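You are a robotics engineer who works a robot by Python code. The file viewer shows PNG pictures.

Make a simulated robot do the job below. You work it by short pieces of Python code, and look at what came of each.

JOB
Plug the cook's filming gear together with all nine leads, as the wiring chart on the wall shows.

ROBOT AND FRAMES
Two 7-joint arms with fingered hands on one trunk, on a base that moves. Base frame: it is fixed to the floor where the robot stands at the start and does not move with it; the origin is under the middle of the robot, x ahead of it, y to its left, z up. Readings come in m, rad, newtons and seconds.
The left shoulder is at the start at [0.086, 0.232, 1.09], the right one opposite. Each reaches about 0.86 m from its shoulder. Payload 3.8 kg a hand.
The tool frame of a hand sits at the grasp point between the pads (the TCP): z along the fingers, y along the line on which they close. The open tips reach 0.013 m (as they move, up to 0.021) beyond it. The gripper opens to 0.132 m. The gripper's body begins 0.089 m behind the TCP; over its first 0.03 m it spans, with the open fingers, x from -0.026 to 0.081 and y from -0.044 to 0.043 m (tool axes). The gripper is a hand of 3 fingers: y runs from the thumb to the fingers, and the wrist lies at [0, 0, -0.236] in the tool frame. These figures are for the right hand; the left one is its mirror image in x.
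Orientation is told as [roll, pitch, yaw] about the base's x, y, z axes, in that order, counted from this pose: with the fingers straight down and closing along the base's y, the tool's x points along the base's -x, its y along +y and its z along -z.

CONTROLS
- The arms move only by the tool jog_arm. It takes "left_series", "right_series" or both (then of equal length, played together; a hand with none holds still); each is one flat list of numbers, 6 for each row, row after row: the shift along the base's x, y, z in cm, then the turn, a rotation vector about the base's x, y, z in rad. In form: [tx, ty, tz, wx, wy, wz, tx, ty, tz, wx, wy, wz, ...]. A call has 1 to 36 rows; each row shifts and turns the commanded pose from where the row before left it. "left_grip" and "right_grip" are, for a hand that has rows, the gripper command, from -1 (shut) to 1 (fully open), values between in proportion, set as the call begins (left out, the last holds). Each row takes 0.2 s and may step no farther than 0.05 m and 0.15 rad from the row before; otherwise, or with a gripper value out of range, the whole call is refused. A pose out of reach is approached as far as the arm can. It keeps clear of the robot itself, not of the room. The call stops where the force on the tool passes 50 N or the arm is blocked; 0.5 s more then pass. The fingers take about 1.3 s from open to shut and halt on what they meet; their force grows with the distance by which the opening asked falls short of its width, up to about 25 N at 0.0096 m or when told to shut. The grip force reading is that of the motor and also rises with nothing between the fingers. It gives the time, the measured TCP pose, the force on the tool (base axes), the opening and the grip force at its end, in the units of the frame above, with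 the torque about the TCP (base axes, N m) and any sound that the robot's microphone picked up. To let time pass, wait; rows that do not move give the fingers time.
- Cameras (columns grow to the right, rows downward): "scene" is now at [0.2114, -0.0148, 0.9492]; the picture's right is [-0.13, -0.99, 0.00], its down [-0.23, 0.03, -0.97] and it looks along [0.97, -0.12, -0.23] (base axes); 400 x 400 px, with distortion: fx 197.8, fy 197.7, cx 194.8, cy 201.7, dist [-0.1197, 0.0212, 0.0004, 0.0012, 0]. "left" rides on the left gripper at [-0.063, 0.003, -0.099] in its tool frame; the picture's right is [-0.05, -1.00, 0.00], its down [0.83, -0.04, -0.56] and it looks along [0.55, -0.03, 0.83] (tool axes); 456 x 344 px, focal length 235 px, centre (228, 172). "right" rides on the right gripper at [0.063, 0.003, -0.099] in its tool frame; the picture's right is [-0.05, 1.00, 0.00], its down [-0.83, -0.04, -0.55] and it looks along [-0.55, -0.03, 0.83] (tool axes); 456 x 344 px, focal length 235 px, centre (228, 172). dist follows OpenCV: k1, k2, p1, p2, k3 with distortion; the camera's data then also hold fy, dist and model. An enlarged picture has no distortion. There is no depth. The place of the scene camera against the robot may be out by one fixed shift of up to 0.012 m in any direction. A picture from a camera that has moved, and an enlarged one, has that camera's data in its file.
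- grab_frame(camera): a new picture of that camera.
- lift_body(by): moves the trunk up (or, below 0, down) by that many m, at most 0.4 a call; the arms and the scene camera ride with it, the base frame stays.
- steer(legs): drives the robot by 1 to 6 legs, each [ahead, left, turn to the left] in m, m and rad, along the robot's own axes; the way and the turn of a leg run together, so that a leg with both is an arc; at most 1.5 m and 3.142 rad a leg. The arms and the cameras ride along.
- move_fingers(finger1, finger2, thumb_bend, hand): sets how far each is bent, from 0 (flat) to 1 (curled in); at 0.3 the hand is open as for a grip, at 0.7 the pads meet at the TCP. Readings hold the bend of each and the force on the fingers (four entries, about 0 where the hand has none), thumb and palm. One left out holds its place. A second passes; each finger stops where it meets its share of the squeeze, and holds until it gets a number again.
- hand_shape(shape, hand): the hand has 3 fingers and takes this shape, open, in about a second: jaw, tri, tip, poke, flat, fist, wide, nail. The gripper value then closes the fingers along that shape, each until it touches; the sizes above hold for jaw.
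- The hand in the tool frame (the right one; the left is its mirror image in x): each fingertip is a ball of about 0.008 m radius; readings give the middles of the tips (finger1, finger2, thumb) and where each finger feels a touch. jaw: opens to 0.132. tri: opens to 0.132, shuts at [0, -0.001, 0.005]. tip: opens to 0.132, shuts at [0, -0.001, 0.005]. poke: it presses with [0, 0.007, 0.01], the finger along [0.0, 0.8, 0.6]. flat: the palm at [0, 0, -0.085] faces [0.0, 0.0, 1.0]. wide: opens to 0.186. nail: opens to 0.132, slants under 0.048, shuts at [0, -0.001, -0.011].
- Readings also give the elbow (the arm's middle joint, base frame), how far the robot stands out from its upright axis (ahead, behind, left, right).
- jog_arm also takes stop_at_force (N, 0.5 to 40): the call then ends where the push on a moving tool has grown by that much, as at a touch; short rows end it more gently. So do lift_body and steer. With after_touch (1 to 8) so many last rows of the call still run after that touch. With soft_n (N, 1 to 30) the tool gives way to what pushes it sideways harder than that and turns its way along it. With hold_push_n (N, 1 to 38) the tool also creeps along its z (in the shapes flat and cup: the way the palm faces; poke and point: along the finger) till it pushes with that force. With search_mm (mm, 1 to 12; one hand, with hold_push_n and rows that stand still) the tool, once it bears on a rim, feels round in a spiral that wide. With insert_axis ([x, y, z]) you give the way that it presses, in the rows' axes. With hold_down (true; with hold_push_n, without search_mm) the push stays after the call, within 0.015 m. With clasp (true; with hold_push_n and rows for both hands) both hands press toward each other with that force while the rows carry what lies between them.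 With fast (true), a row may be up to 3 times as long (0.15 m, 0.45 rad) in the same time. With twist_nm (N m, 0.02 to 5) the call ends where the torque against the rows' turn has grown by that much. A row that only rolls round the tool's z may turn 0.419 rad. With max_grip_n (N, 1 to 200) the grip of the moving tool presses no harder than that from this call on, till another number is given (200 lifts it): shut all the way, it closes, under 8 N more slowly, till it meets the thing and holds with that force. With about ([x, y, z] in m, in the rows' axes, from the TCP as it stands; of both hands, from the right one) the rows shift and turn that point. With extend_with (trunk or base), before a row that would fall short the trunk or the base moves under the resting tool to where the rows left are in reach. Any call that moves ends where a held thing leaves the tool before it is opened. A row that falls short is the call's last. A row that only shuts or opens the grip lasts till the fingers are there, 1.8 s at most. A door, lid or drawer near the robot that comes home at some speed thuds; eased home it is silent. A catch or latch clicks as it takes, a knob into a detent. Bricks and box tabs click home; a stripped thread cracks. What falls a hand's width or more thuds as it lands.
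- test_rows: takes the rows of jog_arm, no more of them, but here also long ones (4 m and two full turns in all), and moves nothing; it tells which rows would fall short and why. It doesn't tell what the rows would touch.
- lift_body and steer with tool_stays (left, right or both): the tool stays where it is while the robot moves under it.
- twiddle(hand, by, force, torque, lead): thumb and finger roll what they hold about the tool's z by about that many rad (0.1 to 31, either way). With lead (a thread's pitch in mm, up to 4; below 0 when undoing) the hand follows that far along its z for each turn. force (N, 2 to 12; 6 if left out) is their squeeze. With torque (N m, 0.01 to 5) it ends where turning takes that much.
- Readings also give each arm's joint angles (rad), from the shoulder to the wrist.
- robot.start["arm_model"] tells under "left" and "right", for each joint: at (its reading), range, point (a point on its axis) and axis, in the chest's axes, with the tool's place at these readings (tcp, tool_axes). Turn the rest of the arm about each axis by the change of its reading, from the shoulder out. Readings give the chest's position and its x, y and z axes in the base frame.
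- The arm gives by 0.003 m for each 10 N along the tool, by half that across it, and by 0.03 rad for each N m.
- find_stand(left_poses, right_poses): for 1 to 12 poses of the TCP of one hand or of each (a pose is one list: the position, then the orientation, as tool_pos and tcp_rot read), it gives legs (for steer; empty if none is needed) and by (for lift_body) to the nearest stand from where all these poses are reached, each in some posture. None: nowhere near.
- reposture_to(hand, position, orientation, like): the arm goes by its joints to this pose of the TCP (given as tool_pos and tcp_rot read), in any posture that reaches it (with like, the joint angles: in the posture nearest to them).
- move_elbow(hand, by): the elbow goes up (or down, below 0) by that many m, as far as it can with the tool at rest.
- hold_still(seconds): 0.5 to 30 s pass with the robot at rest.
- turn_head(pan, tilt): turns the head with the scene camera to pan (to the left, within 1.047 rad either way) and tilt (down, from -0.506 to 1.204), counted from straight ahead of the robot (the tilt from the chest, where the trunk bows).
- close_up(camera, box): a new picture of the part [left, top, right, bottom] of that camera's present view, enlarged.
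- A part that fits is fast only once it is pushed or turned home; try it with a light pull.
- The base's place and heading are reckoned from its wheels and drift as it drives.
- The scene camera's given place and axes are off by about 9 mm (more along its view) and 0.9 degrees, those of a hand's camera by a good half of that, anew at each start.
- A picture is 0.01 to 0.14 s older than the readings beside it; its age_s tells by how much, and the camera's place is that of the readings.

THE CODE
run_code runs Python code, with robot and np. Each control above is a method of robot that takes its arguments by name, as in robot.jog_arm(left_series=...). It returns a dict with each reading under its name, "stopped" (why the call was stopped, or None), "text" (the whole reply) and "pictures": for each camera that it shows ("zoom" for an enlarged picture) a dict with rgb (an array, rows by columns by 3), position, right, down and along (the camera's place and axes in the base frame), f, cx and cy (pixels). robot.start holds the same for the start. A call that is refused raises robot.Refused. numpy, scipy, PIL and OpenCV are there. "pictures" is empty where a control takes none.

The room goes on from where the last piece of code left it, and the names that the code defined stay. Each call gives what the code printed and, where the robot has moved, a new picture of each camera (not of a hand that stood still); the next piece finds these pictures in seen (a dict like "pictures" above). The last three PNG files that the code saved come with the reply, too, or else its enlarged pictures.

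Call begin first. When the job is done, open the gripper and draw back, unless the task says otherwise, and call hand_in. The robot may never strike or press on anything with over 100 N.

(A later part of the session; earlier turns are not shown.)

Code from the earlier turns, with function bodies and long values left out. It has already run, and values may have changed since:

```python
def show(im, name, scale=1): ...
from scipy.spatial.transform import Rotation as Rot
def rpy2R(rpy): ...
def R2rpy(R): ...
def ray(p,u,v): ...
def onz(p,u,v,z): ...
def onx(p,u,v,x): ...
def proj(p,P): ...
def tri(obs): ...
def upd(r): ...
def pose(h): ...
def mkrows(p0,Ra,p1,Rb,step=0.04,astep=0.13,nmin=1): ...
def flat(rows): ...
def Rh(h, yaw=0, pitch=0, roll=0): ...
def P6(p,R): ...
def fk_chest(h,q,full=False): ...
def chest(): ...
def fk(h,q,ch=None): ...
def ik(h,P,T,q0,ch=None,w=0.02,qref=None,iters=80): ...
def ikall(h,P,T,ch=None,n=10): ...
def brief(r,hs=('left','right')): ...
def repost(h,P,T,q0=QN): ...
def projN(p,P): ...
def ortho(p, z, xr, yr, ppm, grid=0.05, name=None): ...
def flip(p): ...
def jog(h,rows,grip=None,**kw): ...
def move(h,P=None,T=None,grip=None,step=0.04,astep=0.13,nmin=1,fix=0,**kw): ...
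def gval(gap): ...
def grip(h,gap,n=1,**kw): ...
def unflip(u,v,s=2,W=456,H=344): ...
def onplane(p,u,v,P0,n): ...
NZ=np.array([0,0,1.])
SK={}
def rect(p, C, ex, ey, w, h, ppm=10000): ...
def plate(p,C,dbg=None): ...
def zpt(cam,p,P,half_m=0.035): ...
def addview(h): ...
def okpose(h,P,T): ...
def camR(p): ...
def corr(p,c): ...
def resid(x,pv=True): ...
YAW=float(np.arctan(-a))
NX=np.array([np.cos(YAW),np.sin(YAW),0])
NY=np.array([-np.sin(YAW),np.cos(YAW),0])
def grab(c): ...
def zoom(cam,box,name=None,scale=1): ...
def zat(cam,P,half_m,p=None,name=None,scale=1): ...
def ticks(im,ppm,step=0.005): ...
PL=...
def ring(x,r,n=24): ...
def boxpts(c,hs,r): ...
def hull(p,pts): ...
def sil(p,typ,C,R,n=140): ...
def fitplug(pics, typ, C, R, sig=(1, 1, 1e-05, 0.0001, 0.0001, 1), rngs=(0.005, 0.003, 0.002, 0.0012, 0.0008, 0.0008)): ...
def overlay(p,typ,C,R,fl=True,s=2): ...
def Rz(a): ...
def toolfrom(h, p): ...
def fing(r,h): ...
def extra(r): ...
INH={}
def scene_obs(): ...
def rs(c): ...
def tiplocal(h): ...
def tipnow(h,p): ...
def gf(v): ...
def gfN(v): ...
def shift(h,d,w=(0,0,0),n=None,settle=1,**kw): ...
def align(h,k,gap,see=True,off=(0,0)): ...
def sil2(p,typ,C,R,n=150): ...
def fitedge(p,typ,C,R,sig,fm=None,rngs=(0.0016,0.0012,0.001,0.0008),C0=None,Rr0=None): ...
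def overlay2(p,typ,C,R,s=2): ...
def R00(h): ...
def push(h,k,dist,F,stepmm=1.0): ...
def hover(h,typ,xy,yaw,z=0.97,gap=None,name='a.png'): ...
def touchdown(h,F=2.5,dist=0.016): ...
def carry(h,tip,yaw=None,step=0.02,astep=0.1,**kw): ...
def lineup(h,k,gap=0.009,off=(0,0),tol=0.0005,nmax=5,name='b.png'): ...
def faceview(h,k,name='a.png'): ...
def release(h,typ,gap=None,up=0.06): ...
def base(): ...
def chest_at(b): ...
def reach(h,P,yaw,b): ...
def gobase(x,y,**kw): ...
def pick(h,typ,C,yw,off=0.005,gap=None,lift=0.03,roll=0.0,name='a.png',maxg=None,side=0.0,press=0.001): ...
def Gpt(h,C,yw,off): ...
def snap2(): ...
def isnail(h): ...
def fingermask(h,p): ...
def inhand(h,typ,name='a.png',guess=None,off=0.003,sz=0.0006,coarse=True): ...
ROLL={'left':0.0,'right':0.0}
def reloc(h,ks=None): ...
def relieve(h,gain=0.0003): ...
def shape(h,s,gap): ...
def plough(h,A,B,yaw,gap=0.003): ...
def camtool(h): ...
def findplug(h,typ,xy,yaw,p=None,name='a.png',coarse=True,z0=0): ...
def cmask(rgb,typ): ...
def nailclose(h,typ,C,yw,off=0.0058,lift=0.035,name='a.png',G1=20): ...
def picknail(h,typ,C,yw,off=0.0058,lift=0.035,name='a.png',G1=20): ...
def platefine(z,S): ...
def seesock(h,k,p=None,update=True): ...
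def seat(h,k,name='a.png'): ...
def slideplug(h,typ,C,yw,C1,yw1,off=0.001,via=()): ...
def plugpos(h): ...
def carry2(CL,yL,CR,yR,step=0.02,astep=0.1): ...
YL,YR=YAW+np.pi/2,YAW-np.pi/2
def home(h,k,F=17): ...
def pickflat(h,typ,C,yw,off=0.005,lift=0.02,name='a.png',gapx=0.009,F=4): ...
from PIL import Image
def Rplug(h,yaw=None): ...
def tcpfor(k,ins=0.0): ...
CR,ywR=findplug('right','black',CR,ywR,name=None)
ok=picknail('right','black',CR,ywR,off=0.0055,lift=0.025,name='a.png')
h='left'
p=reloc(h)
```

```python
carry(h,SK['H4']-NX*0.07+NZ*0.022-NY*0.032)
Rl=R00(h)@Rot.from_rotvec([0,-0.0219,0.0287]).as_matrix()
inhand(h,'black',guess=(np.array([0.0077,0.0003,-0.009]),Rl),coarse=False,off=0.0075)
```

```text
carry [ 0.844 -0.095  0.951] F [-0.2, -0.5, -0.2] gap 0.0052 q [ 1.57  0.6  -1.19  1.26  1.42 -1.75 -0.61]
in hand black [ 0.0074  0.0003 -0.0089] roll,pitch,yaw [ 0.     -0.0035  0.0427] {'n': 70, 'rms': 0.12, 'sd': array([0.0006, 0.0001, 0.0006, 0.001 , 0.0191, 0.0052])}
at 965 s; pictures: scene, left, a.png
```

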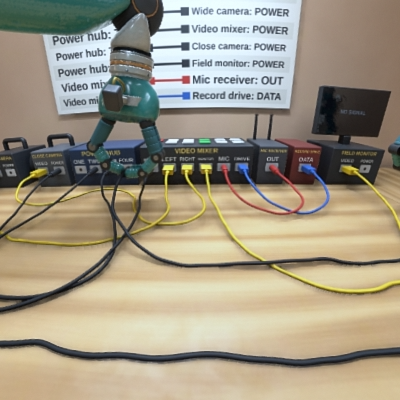

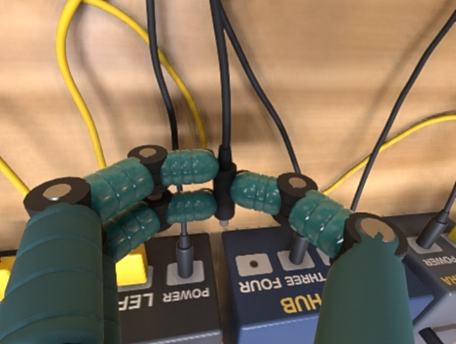

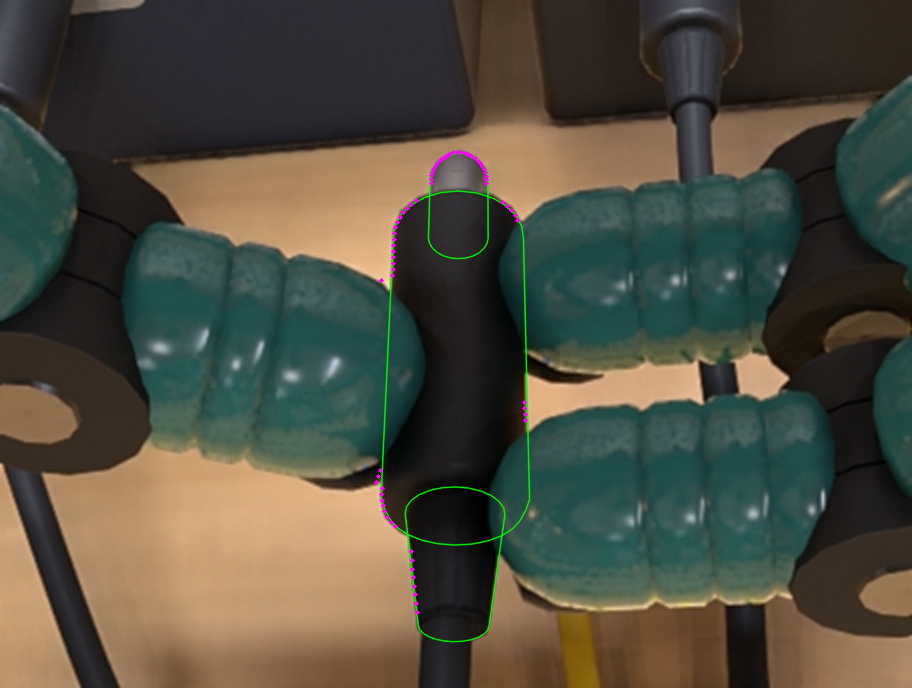

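```python
ROLL[h]=0.22
carry(h,SK['H4']-NX*0.05+NZ*0.012)
carry(h,SK['H4']-NX*0.030+NZ*0.001)
lineup(h,'H4',gap=0.019)
zat('scene',SK['H4']-NX*0.03,0.07,name='s.png',scale=2)
```

```text
carry [ 0.861 -0.062  0.942] F [0.3, 0.5, 0.4] gap 0.0052 q [ 1.57  0.61 -1.22  1.2   1.38 -1.74 -0.72]
carry [ 0.879 -0.062  0.932] F [-0.3, 0.1, -0.3] gap 0.0052 q [ 1.57  0.56 -1.23  1.08  1.35 -1.71 -0.79]
socket H4 shift [-0.8  0.4] w 27.64 h 18.62 w0 27.62 dz 0.1
  err [-13.5   0.2  -0.6] ang [0.0011 0.003  0.0018]
socket H4 shift [-0.5  0.8] w 27.52 h 18.57 w0 27.62 dz -0.3
  err [ 0.4 -0.1  0.1] ang [0.0004 0.0014 0.001 ]
at 968 s; pictures: scene, left, b.png, s.png
```

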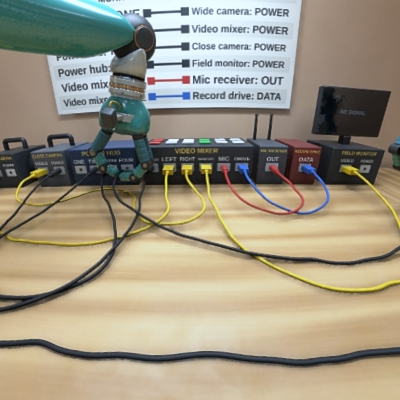

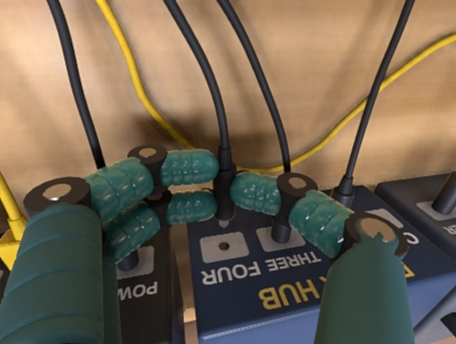

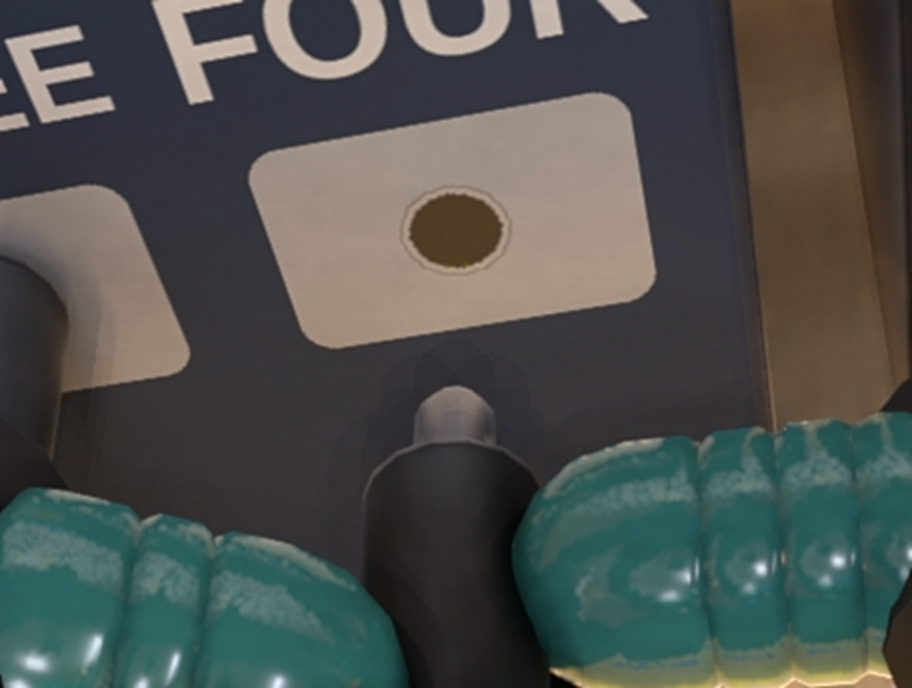

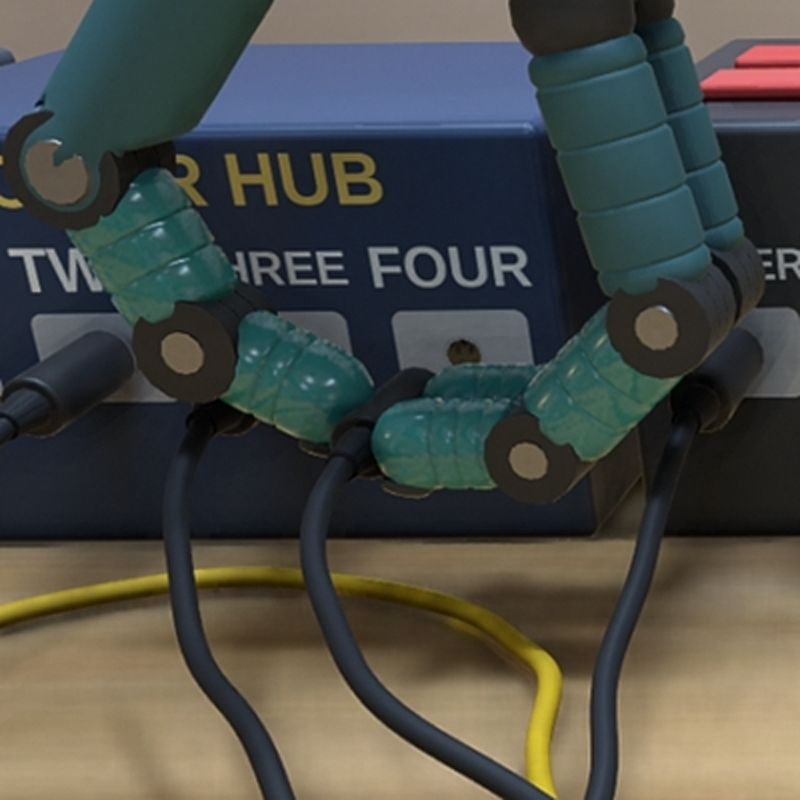

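```python
push(h,'H4',0.026,3.5)
faceview(h,'H4')
zat('scene',SK['H4']-NX*0.03,0.07,name='s.png',scale=2)
```

```text
push: tip-socket [0.7 0.4 0.7] F [-1.4 -0.7  0.1] M [-0.04, 0.01, 0.0] ff [8.4, 8.0, 0.0, 0.0, 15.7, 0.0]
 >> stopped in row 21 (left hand): the force on the tool changed by as much as was asked; the commanded pose now lies on the row's line, as far along as the tool got
at 972 s; pictures: scene, left, a.png, s.png
```

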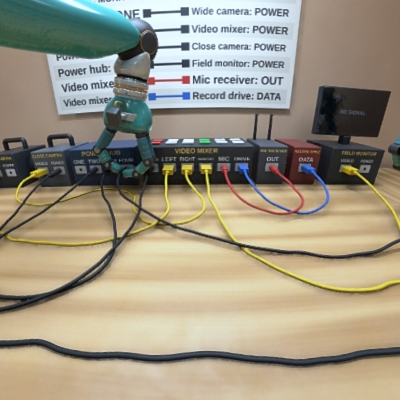

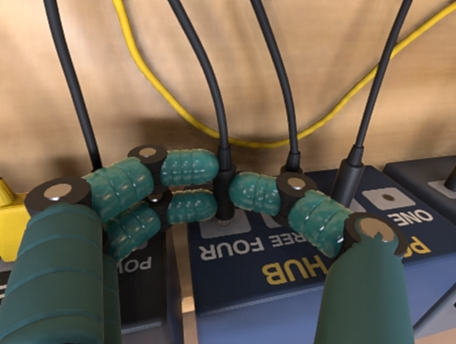

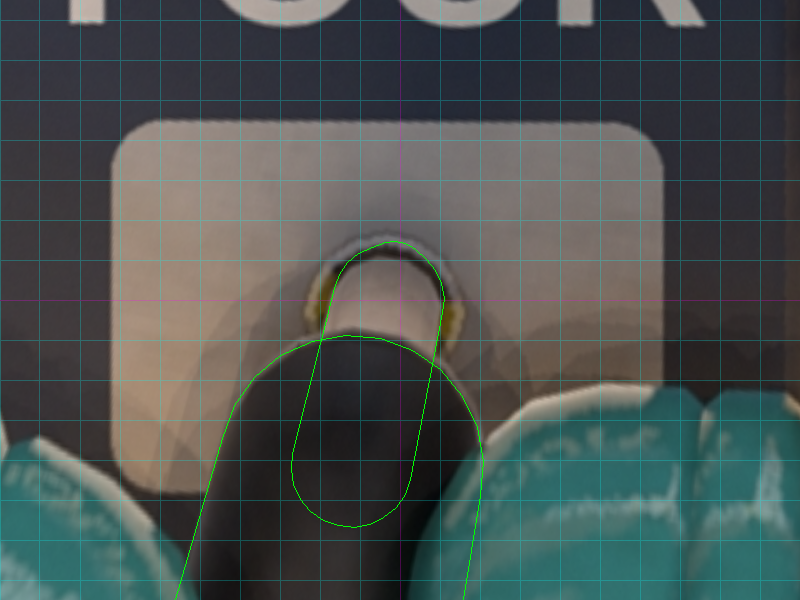

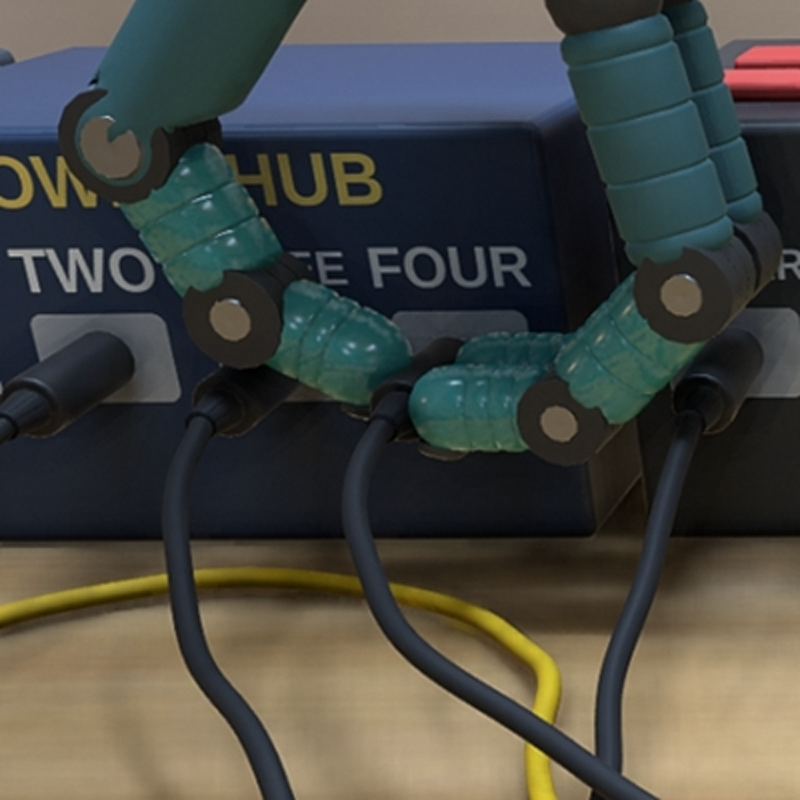

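```python
ok=home(h,'H4');print(ok)
faceview(h,'H4')
zat('scene',SK['H4']-NX*0.03,0.07,name='s.png',scale=2)
```

```text
side load [-0.9 -0.5 -0.5]
push: tip-socket [ 7.3 -1.1 -0.1] F [-5.5 -0.2  2.3] M [-0.03, -0.04, -0.03] ff [9.8, 9.9, 0.0, 0.0, 18.0, 0.0]
 >> heard: snap | stopped in row 14 (left hand): the force on the tool changed by as much as was asked; the commanded pose now lies on the row's line, as far along as the tool got
True
at 976 s; pictures: scene, left, a.png, s.png
```

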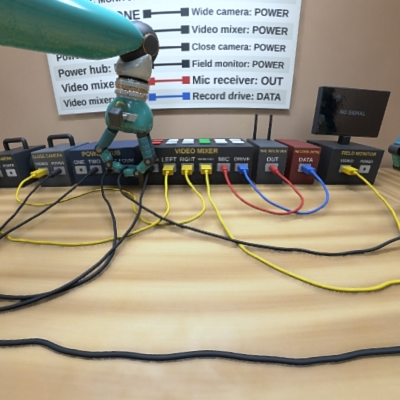

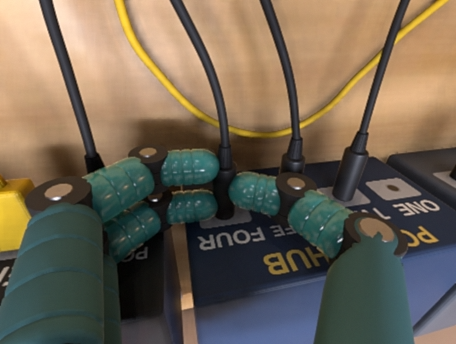

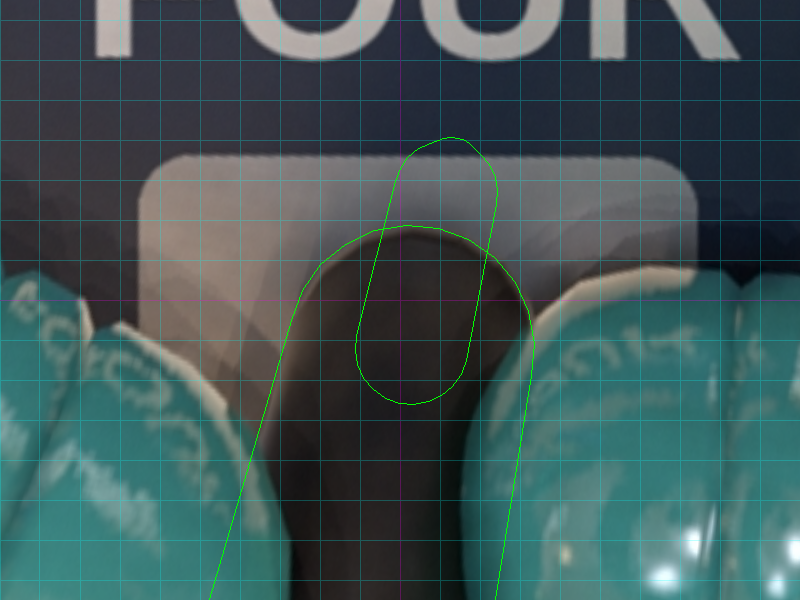

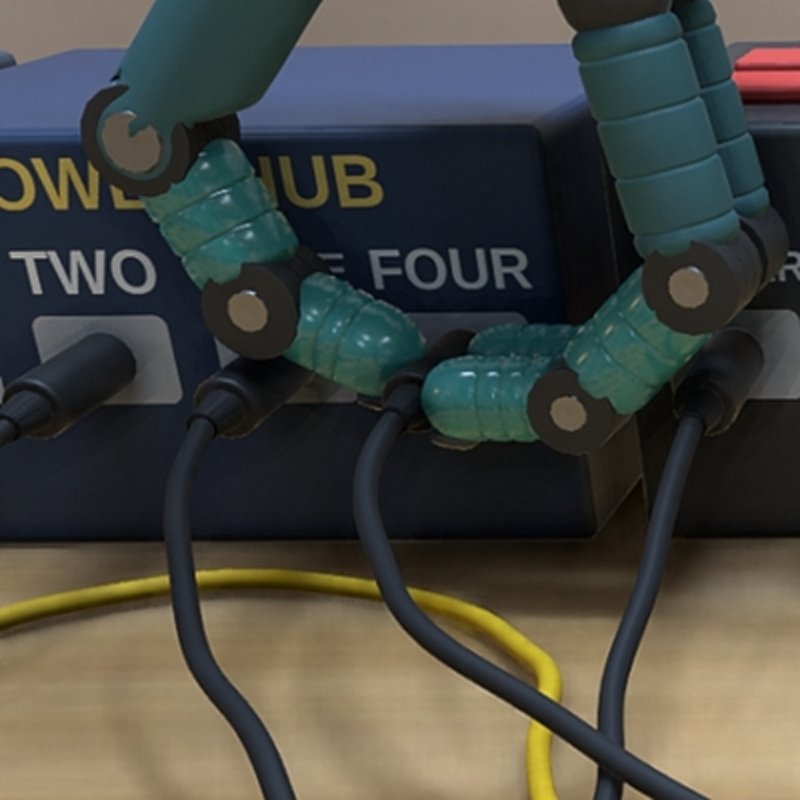

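```python
def release(h,typ,gap=None,up=0.06):
    r=upd(robot.hold_still(seconds=0.5));F=np.array(r[h+'_mean force'])@NX
    if F<-3:shift(h,NX*max(F+2,-12)*0.0003)
    r=grip(h,gap or PL[typ]['W']+0.009,n=2);fing(r,h);extra(r)
    u=-pose(h)[1][:,2]
    r=shift(h,-NX*0.003+u*0.016,settle=0,n=3);fing(r,h)
    r=shift(h,-NX*0.02+NZ*(up-0.015));extra(r)
r=push(h,'H4',0.006,10)
release(h,'black',gap=0.018)
faceview(h,'H4',name='c.png')
ROLL[h]=0
r=move('left',[0.78,0.05,1.05],Rh('left',YAW))
h='right'
carry(h,SK['FP']-NX*0.08+NZ*0.02+NY*0.012)
p=reloc(h)
inhand(h,'black',guess=INH[h][1:],coarse=False,off=0.0075)
p=grab('scene'); Image.fromarray(p['rgb']).resize((1000,1000),Image.BICUBIC).save('s.png')
```

```text
push: tip-socket [ 7.6 -0.1  0.7] F [-4.6 -1.8  1.7] M [0.0, -0.07, -0.08] ff [9.8, 10.6, 0.1, 0.0, 17.7, 0.0]
 >> stopped in row 5 (left hand): the force on the tool changed by as much as was asked; the commanded pose now lies on the row's line, as far along as the tool got
 gap 0.0178 gf 0.1 ff [0.0, 7.1, 0.0, 0.0, 0.0, 0.1] tips [[-0.0126, 0.0173, -0.0103], [0.012, 0.0158, -0.0122], [0.0004, -0.0178, -0.0119]] F [-2.0, 5.6, 2.6]
 gap 0.0189 gf 0.0 ff [0.1, 0.0, 0.1, 0.0, 0.0, 0.0] tips [[-0.0126, 0.0173, -0.0103], [0.0118, 0.0198, -0.0087], [0.0004, -0.0178, -0.0119]] F [0.4, 0.4, 0.2]
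carry [ 0.864 -0.582  0.952] F [0.1, 0.4, -0.4] gap 0.0046 q [ 1.22  1.19 -0.91  1.4   1.49 -1.65 -1.21]
reloc [('FP', [-3.9, 0.8])]
in hand black [-0.0074 -0.0019 -0.0088] roll,pitch,yaw [-0.      0.0072 -0.0879] {'n': 87, 'rms': 0.15, 'sd': array([0.0005, 0.0001, 0.0005, 0.001 , 0.0199, 0.0052])}
at 986 s; pictures: scene, right, left, c.png, a.png, s.png
```

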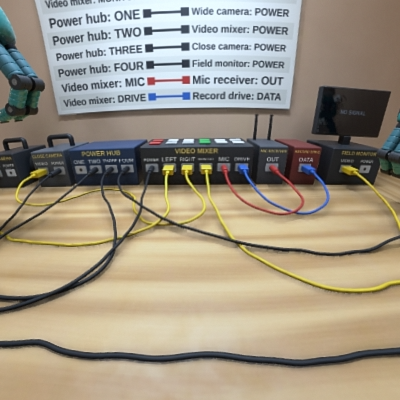

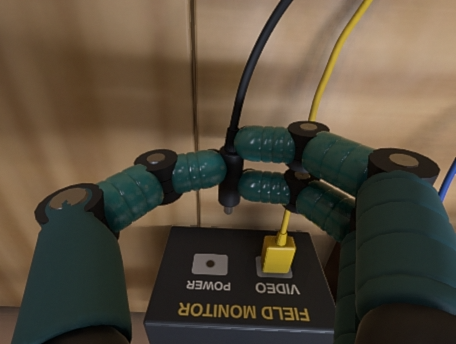

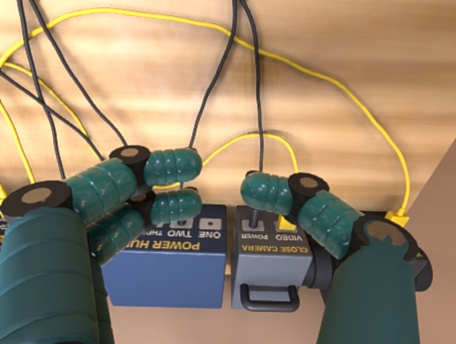

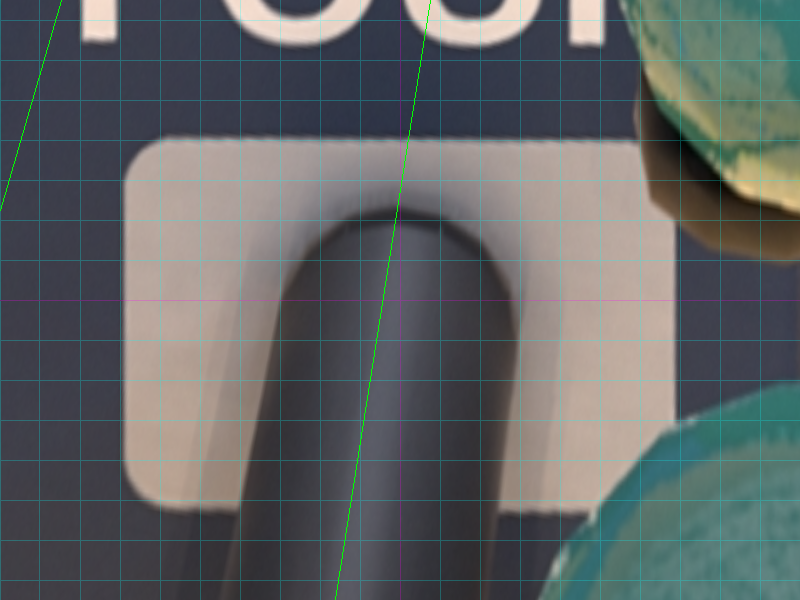

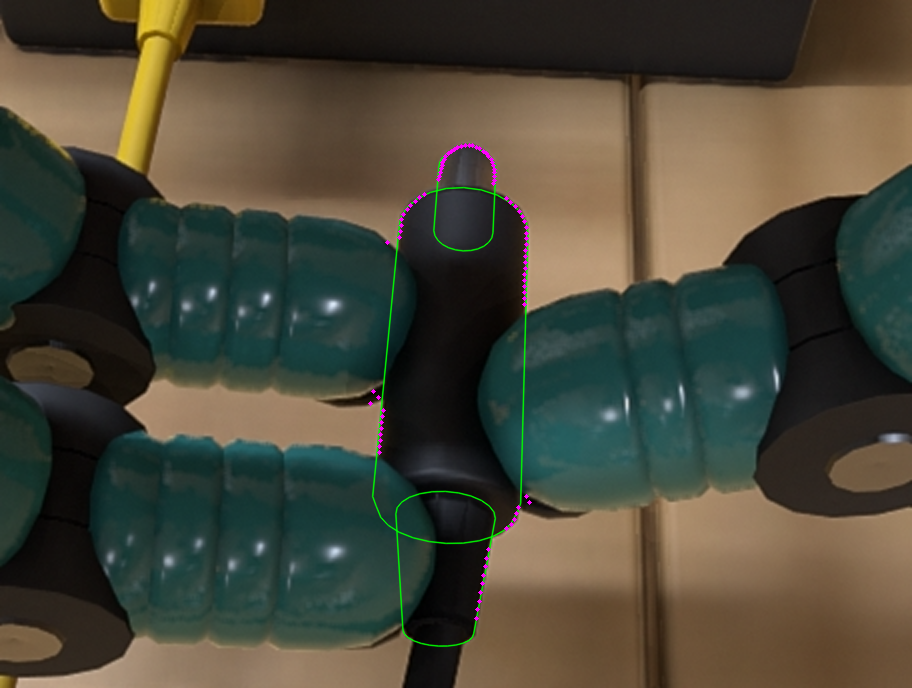

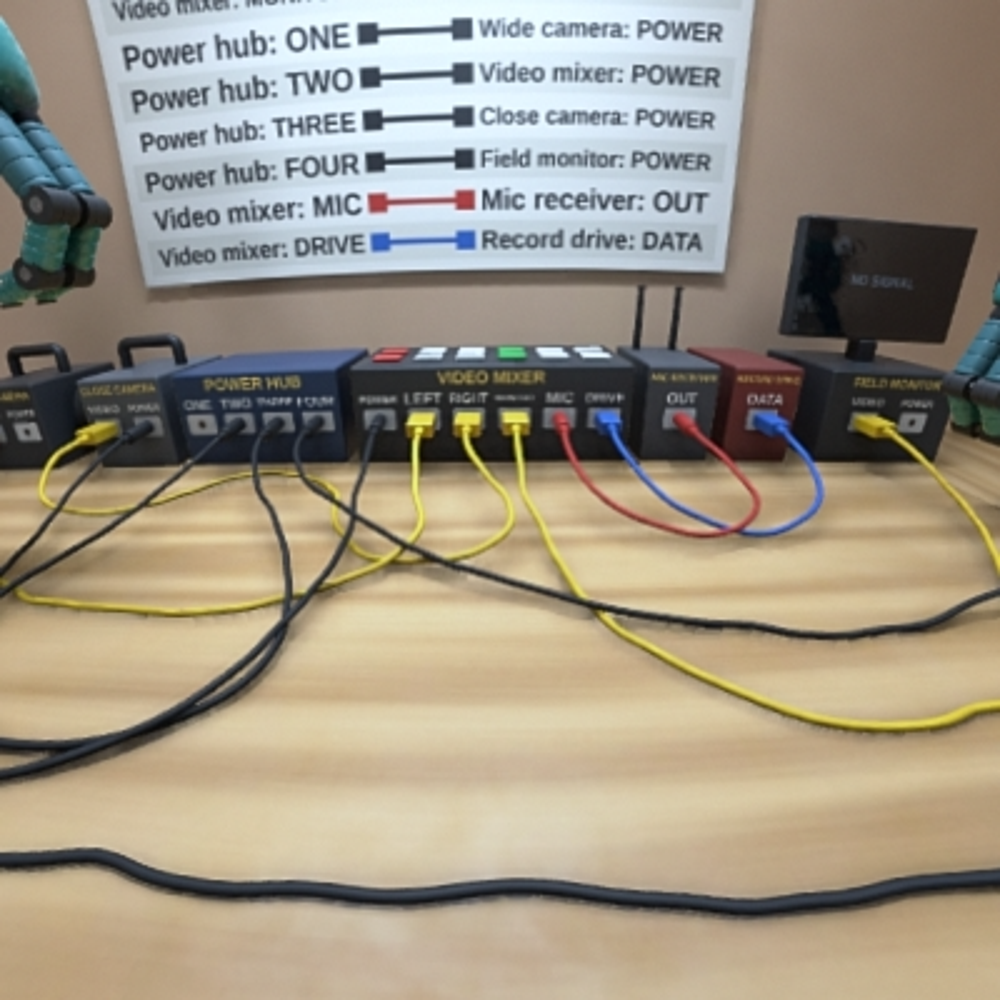

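```python
ROLL[h]=0.2
carry(h,SK['FP']-NX*0.05+NZ*0.01)
carry(h,SK['FP']-NX*0.030+NZ*0.001)
lineup(h,'FP',gap=0.019)
push(h,'FP',0.026,3.5)
faceview(h,'FP')
zat('scene',SK['FP']-NX*0.03,0.07,name='s.png',scale=2)
```

```text
carry [ 0.892 -0.593  0.938] F [0.9, -0.7, -0.5] gap 0.0046 q [ 1.19  1.13 -0.84  1.12  1.61 -1.59 -1.44]
carry [ 0.91  -0.587  0.933] F [0.2, -0.8, 0.1] gap 0.0046 q [ 1.24  1.06 -0.86  1.01  1.57 -1.59 -1.48]
socket FP shift [-2.7 -1.3] w 27.55 h 18.35 w0 27.66 dz -0.3
  err [-10.1   2.3   0.9] ang [0.0067 0.0013 0.0003]
socket FP shift [1.  0.3] w 27.80 h 18.49 w0 27.66 dz 0.4
  err [-0.4  0.2  0.8] ang [0.0061 0.004  0.0006]
socket FP shift [ 0.2 -0.4] w 27.88 h 18.56 w0 27.67 dz 0.6
  err [ 0.6  0.2 -0.3] ang [0.0085 0.0034 0.0027]
push: tip-socket [ 0.6  1.5 -1.1] F [-1.4 -0.4  0. ] M [0.0, -0.01, 0.05] ff [7.8, 8.5, 0.1, 0.0, 16.9, 0.0]
 >> stopped in row 22 (right hand): the force on the tool changed by as much as was asked; the commanded pose now lies on the row's line, as far along as the tool got
at 995 s; pictures: scene, right, b.png, a.png, s.png
```

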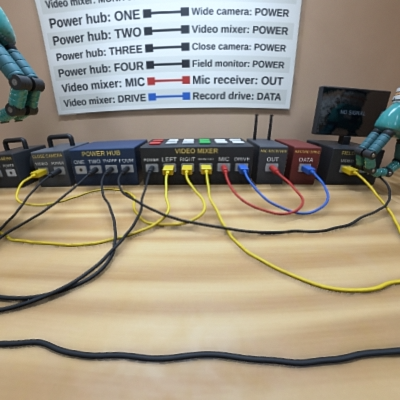

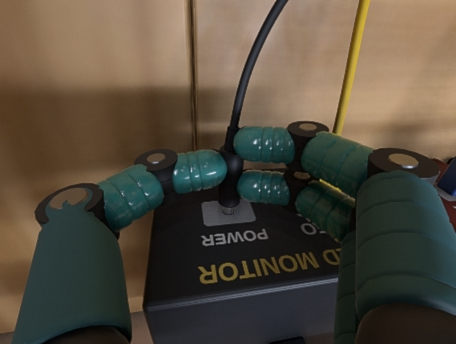

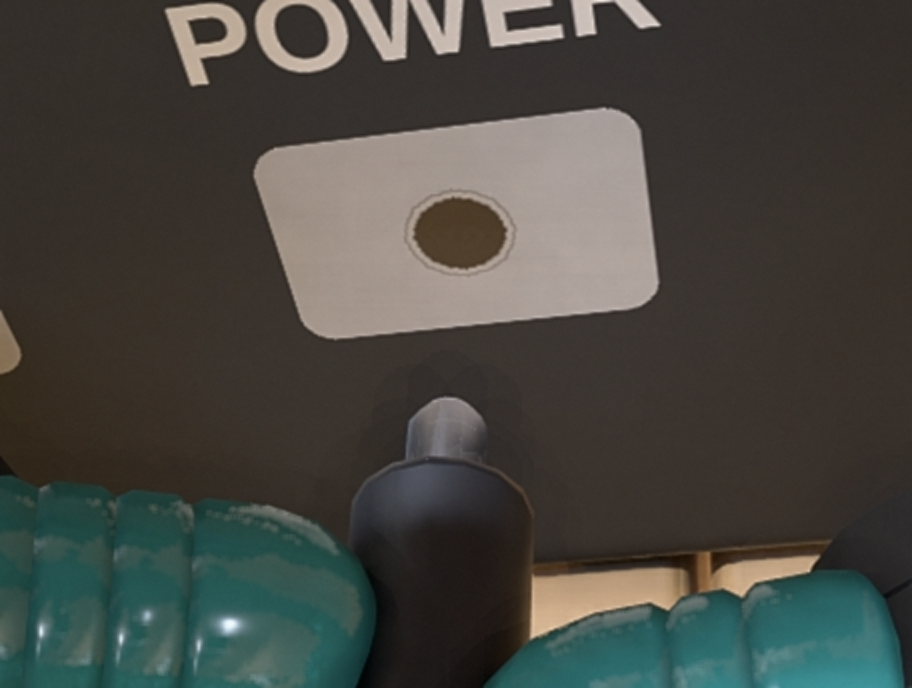

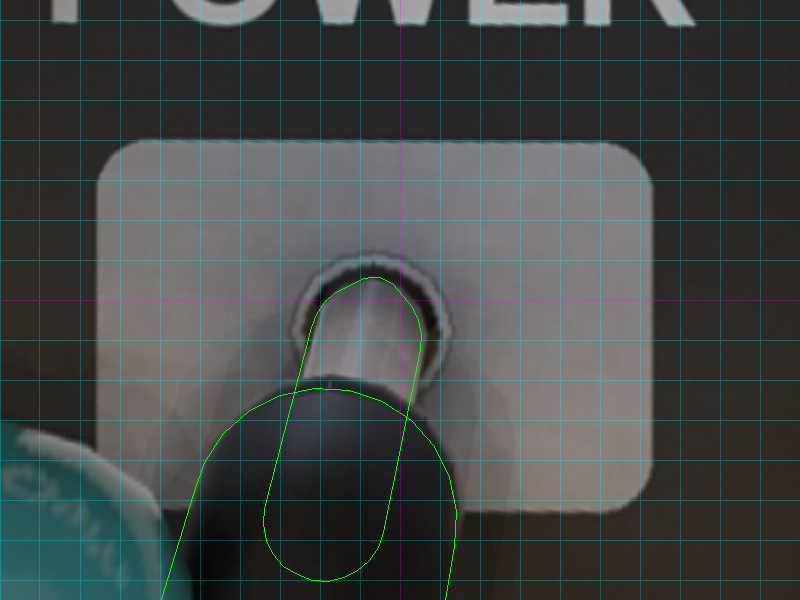

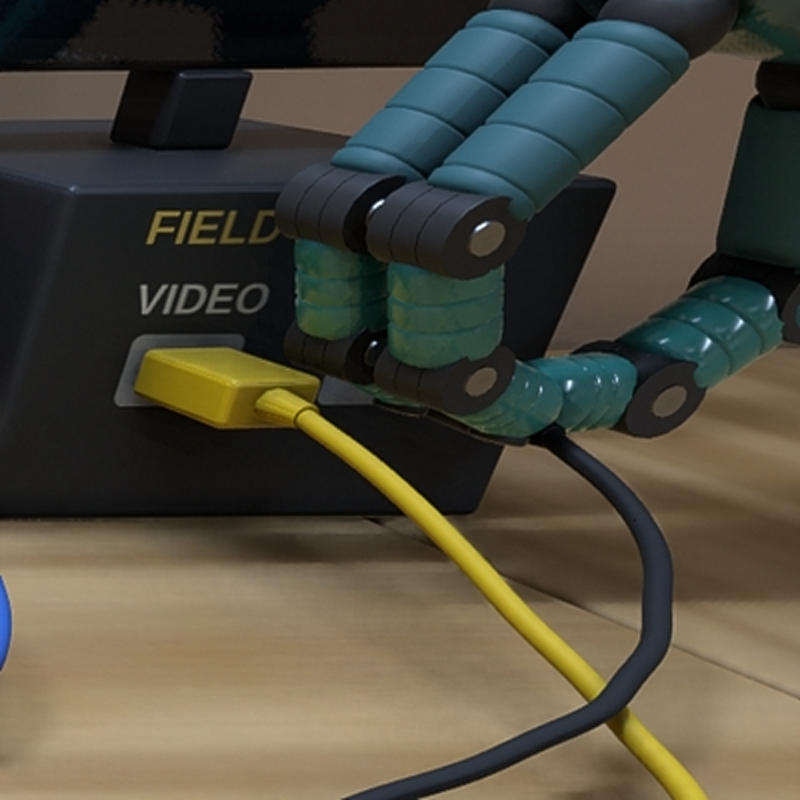

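```python
ok=home(h,'FP');print(ok)
if ok: r=push(h,'FP',0.006,10)
faceview(h,'FP')
```

```text
side load [-0.8 -0.3  0.2]
push: tip-socket [ 6.9  0.8 -0.6] F [-0.7 -1.1 -0.1] M [0.01, -0.02, -0.06] ff [8.8, 8.8, 0.1, 0.1, 17.4, 0.0]
 >> stopped in row 10 (right hand): the force on the tool changed by as much as was asked; the commanded pose now lies on the row's line, as far along as the tool got
side load [-0.8 -1.2  0.6]
  now [ 0.2 -0.9 -0.3]
push: tip-socket [ 8.1  1.5 -1.5] F [-5.2 -0.4  0.8] M [-0.01, -0.06, -0.01] ff [10.6, 9.9, 0.0, 0.0, 18.0, 0.1]
 >> heard: snap | stopped in row 10 (right hand): the force on the tool changed by as much as was asked; the commanded pose now lies on the row's line, as far along as the tool got
True
push: tip-socket [ 7.9 -0.  -1.8] F [-4.8 -0.6  1.4] M [0.01, 0.01, -0.02] ff [11.0, 9.4, 0.0, 0.1, 18.3, 0.0]
 >> stopped in row 5 (right hand): the force on the tool changed by as much as was asked; the commanded pose now lies on the row's line, as far along as the tool got
at 1004 s; pictures: scene, right, a.png
```

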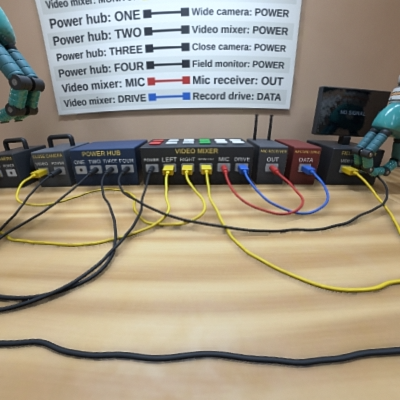

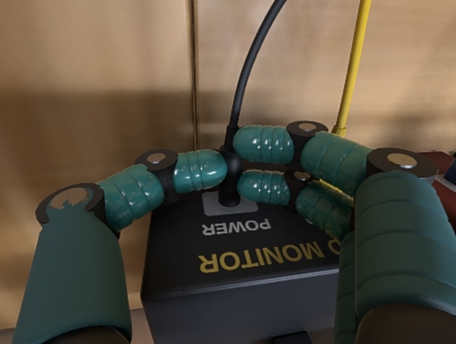

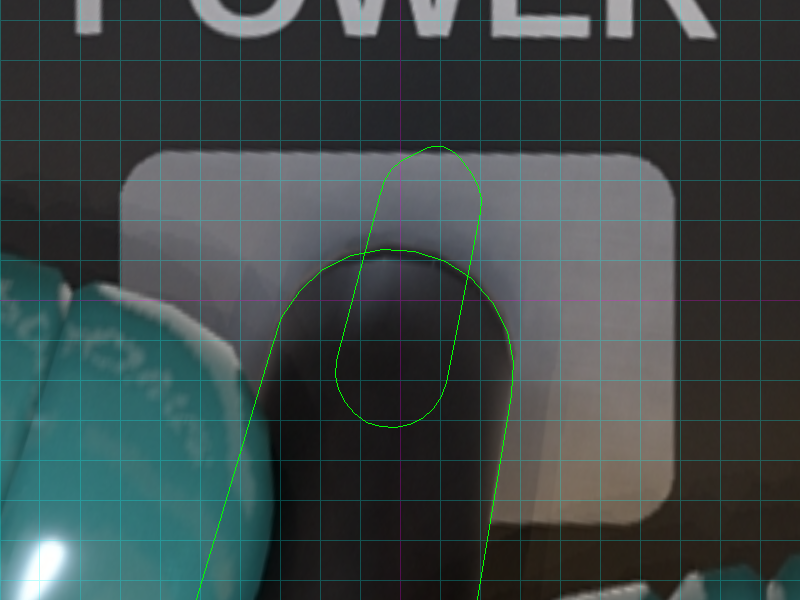

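```python
seat(h,'FP',name='a.png')
```

```text
gap 0.0045 gf 20.4 ff [8.4, 7.3, 0.0, 0.1, 16.2, 0.0] tips [[0.012, 0.0086, -0.0123], [-0.012, 0.0089, -0.0105], [-0.0005, -0.0115, -0.013]] F [-0.2, -0.3, 0.0]
push: tip-socket [ 6.   1.5 -0.4] F [-6.1 -0.4  0.9] M [-0.03, -0.02, 0.0] ff [10.1, 8.6, 0.0, 0.0, 18.1, 0.0]
 >> stopped in row 7 (right hand): the force on the tool changed by as much as was asked; the commanded pose now lies on the row's line, as far along as the tool got
at 1010 s; pictures: scene, a.png
```

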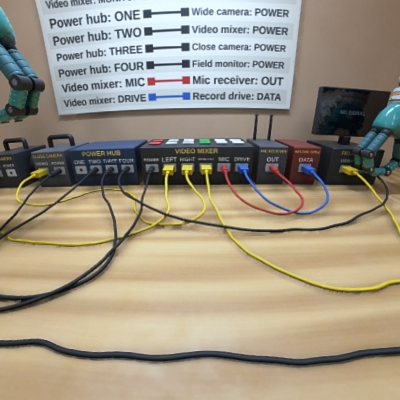

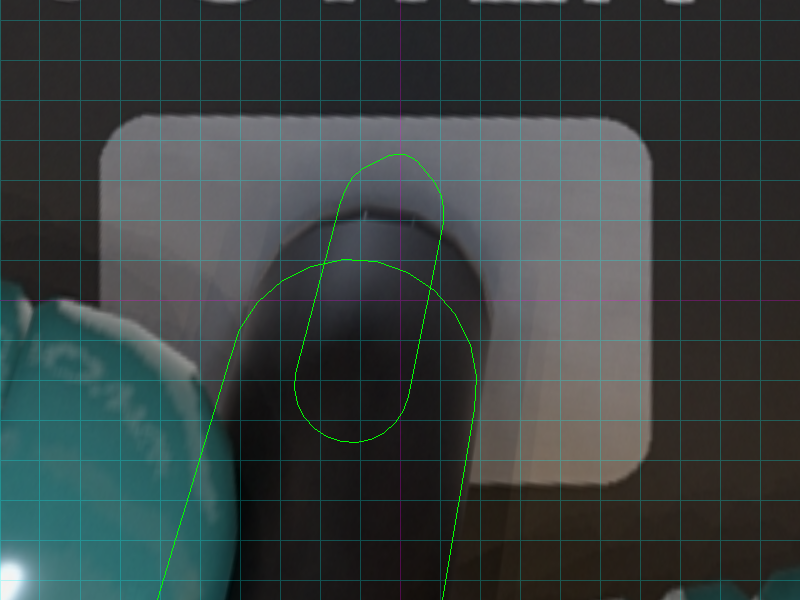

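```python
release(h,'black',gap=0.019)
faceview(h,'FP',name='c.png')
ROLL[h]=0
r=move('right',[0.93,-0.565,1.02],Rh('right',YAW),stop_at_force=6)
print(r['stopped'])
zat('right',SK['FP']-NX*0.01,0.025,name='a.png',scale=2)
zat('scene',SK['FP']-NX*0.01+NY*0.02,0.045,name='s.png',scale=2)
```

```text
gap 0.0188 gf 0.0 ff [0.0, 0.0, 0.1, 0.0, 0.1, 0.1] tips [[0.0119, 0.0182, -0.0099], [-0.0119, 0.0182, -0.0109], [-0.0004, -0.0193, -0.0122]] F [-0.6, -0.4, -0.3]
 gap 0.0188 gf 0.0 ff [0.1, 0.0, 0.0, 0.0, 0.0, 0.1] tips [[0.0119, 0.0182, -0.0099], [-0.0119, 0.0182, -0.0109], [-0.0004, -0.0193, -0.0122]] F [-0.4, 0.5, 0.2]
None
at 1017 s; pictures: scene, right, c.png, a.png, s.png
```

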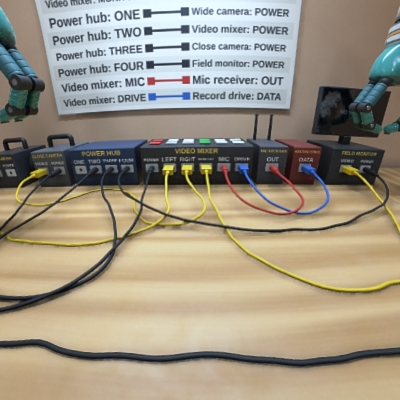

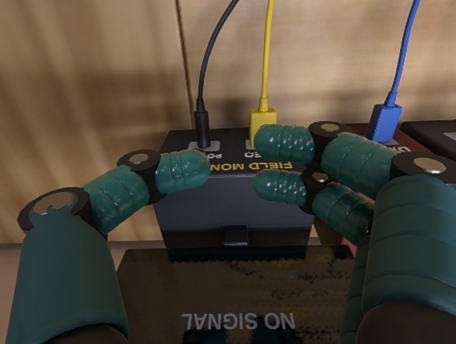

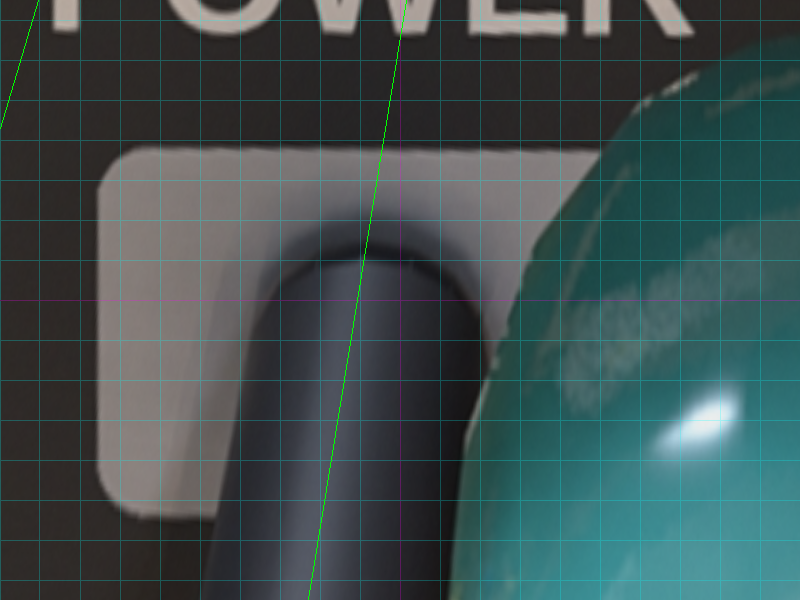

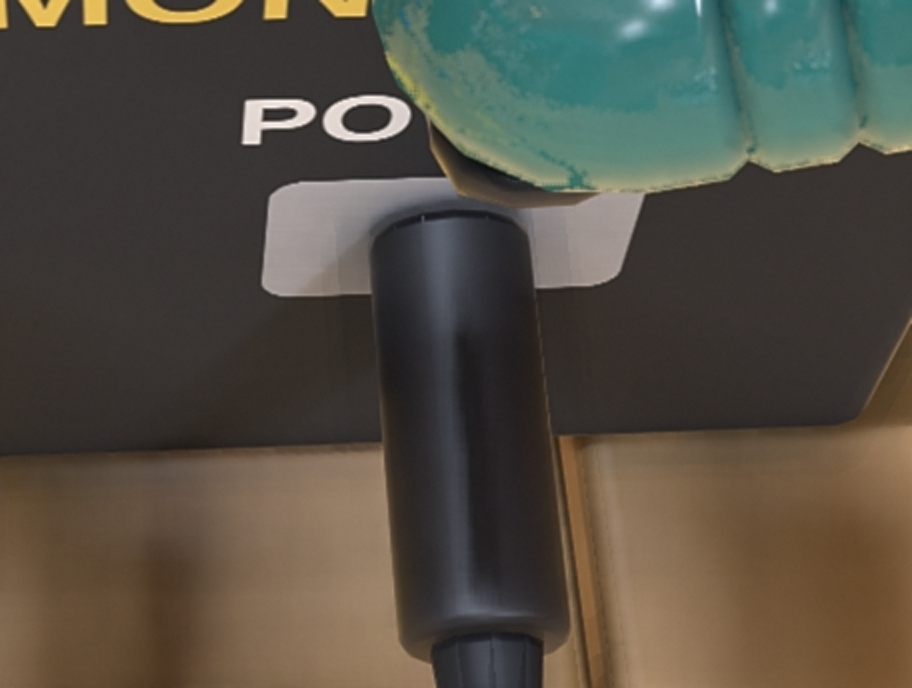

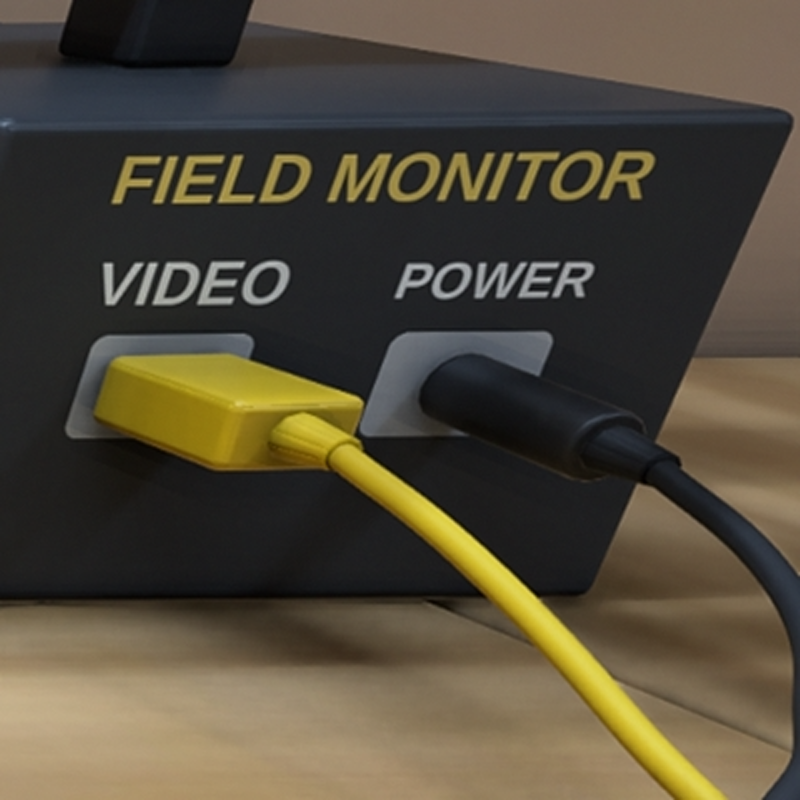

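```python
ROLL[h]=0.2
T=Rplug(h);Pt=SK['FP']+NX*0.0045-T@tiplocal(h);u=-T[:,2]
r=move(h,Pt-NX*0.02+NZ*0.05,T)
r=move(h,Pt-NX*0.003+u*0.02,T)
S,z=seesock(h,'FP') if False else (None,None)
zat('right',SK['FP']-NX*0.02,0.035,name='a.png',scale=2)
```

```text
at 1018 s; pictures: scene, right, a.png
```

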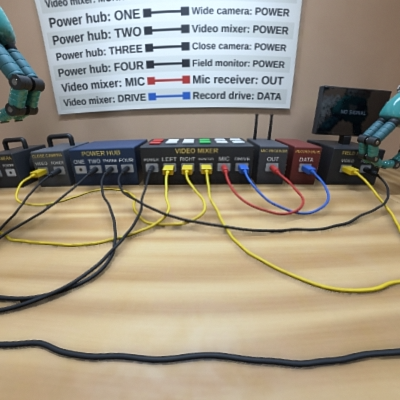

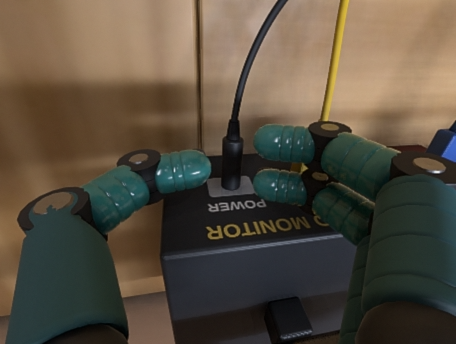

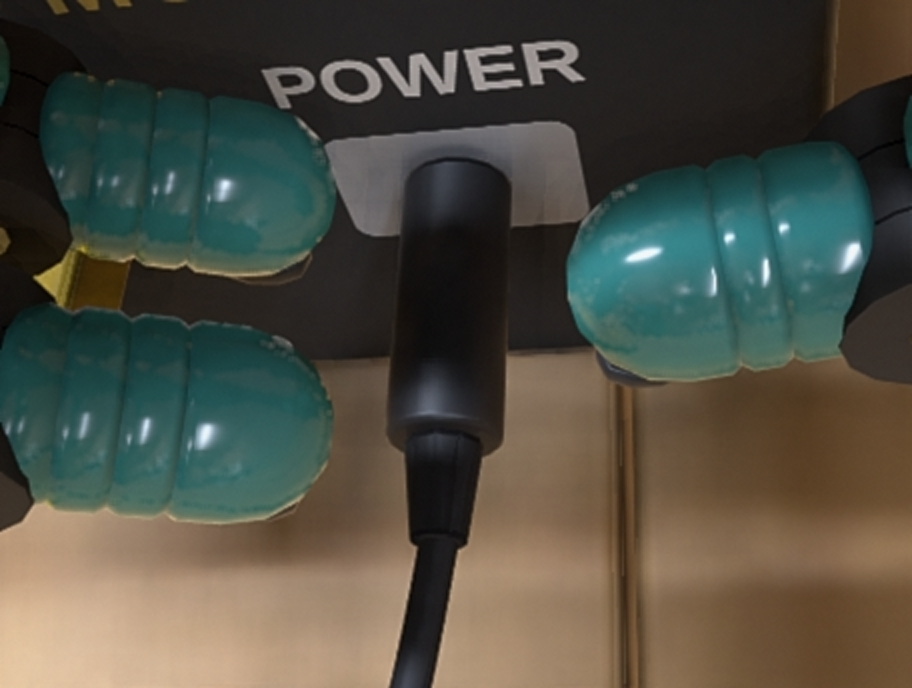

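```python
r=move(h,Pt+NX*0.0003,T,step=0.005,stop_at_force=5);fing(r,h)
r=jog(h,[[0]*6]*4,grip=-1,max_grip_n=12);r=jog(h,[[0]*6]*3,grip=-1,max_grip_n=20);fing(r,h)
relieve(h)
r=push(h,'FP',0.012,19)
faceview(h,'FP')
```

```text
gap 0.0188 gf 0.0 ff [0.0, 0.0, 0.0, 0.0, 0.1, 0.0] tips [[0.0119, 0.0182, -0.0099], [-0.0119, 0.0182, -0.0109], [-0.0004, -0.0193, -0.0122]] F [0.1, 0.6, -0.2]
 gap 0.0032 gf 19.6 ff [8.6, 8.6, 0.0, 0.0, 16.6, 0.0] tips [[0.0122, 0.0084, -0.0113], [-0.0115, 0.0104, -0.011], [-0.0002, -0.0109, -0.0113]] F [-0.1, 0.7, 0.7]
side load [-0.2  0.8  1. ]
  now [0.3 0.2 1. ]
push: tip-socket [ 5.2 -1.  -1.3] F [-7.3  0.6  2. ] M [-0.01, -0.03, -0.02] ff [11.3, 9.6, 0.0, 0.0, 18.7, 0.1]
 >> stopped in row 10 (right hand): the force on the tool changed by as much as was asked; the commanded pose now lies on the row's line, as far along as the tool got
at 1026 s; pictures: scene, right, a.png
```

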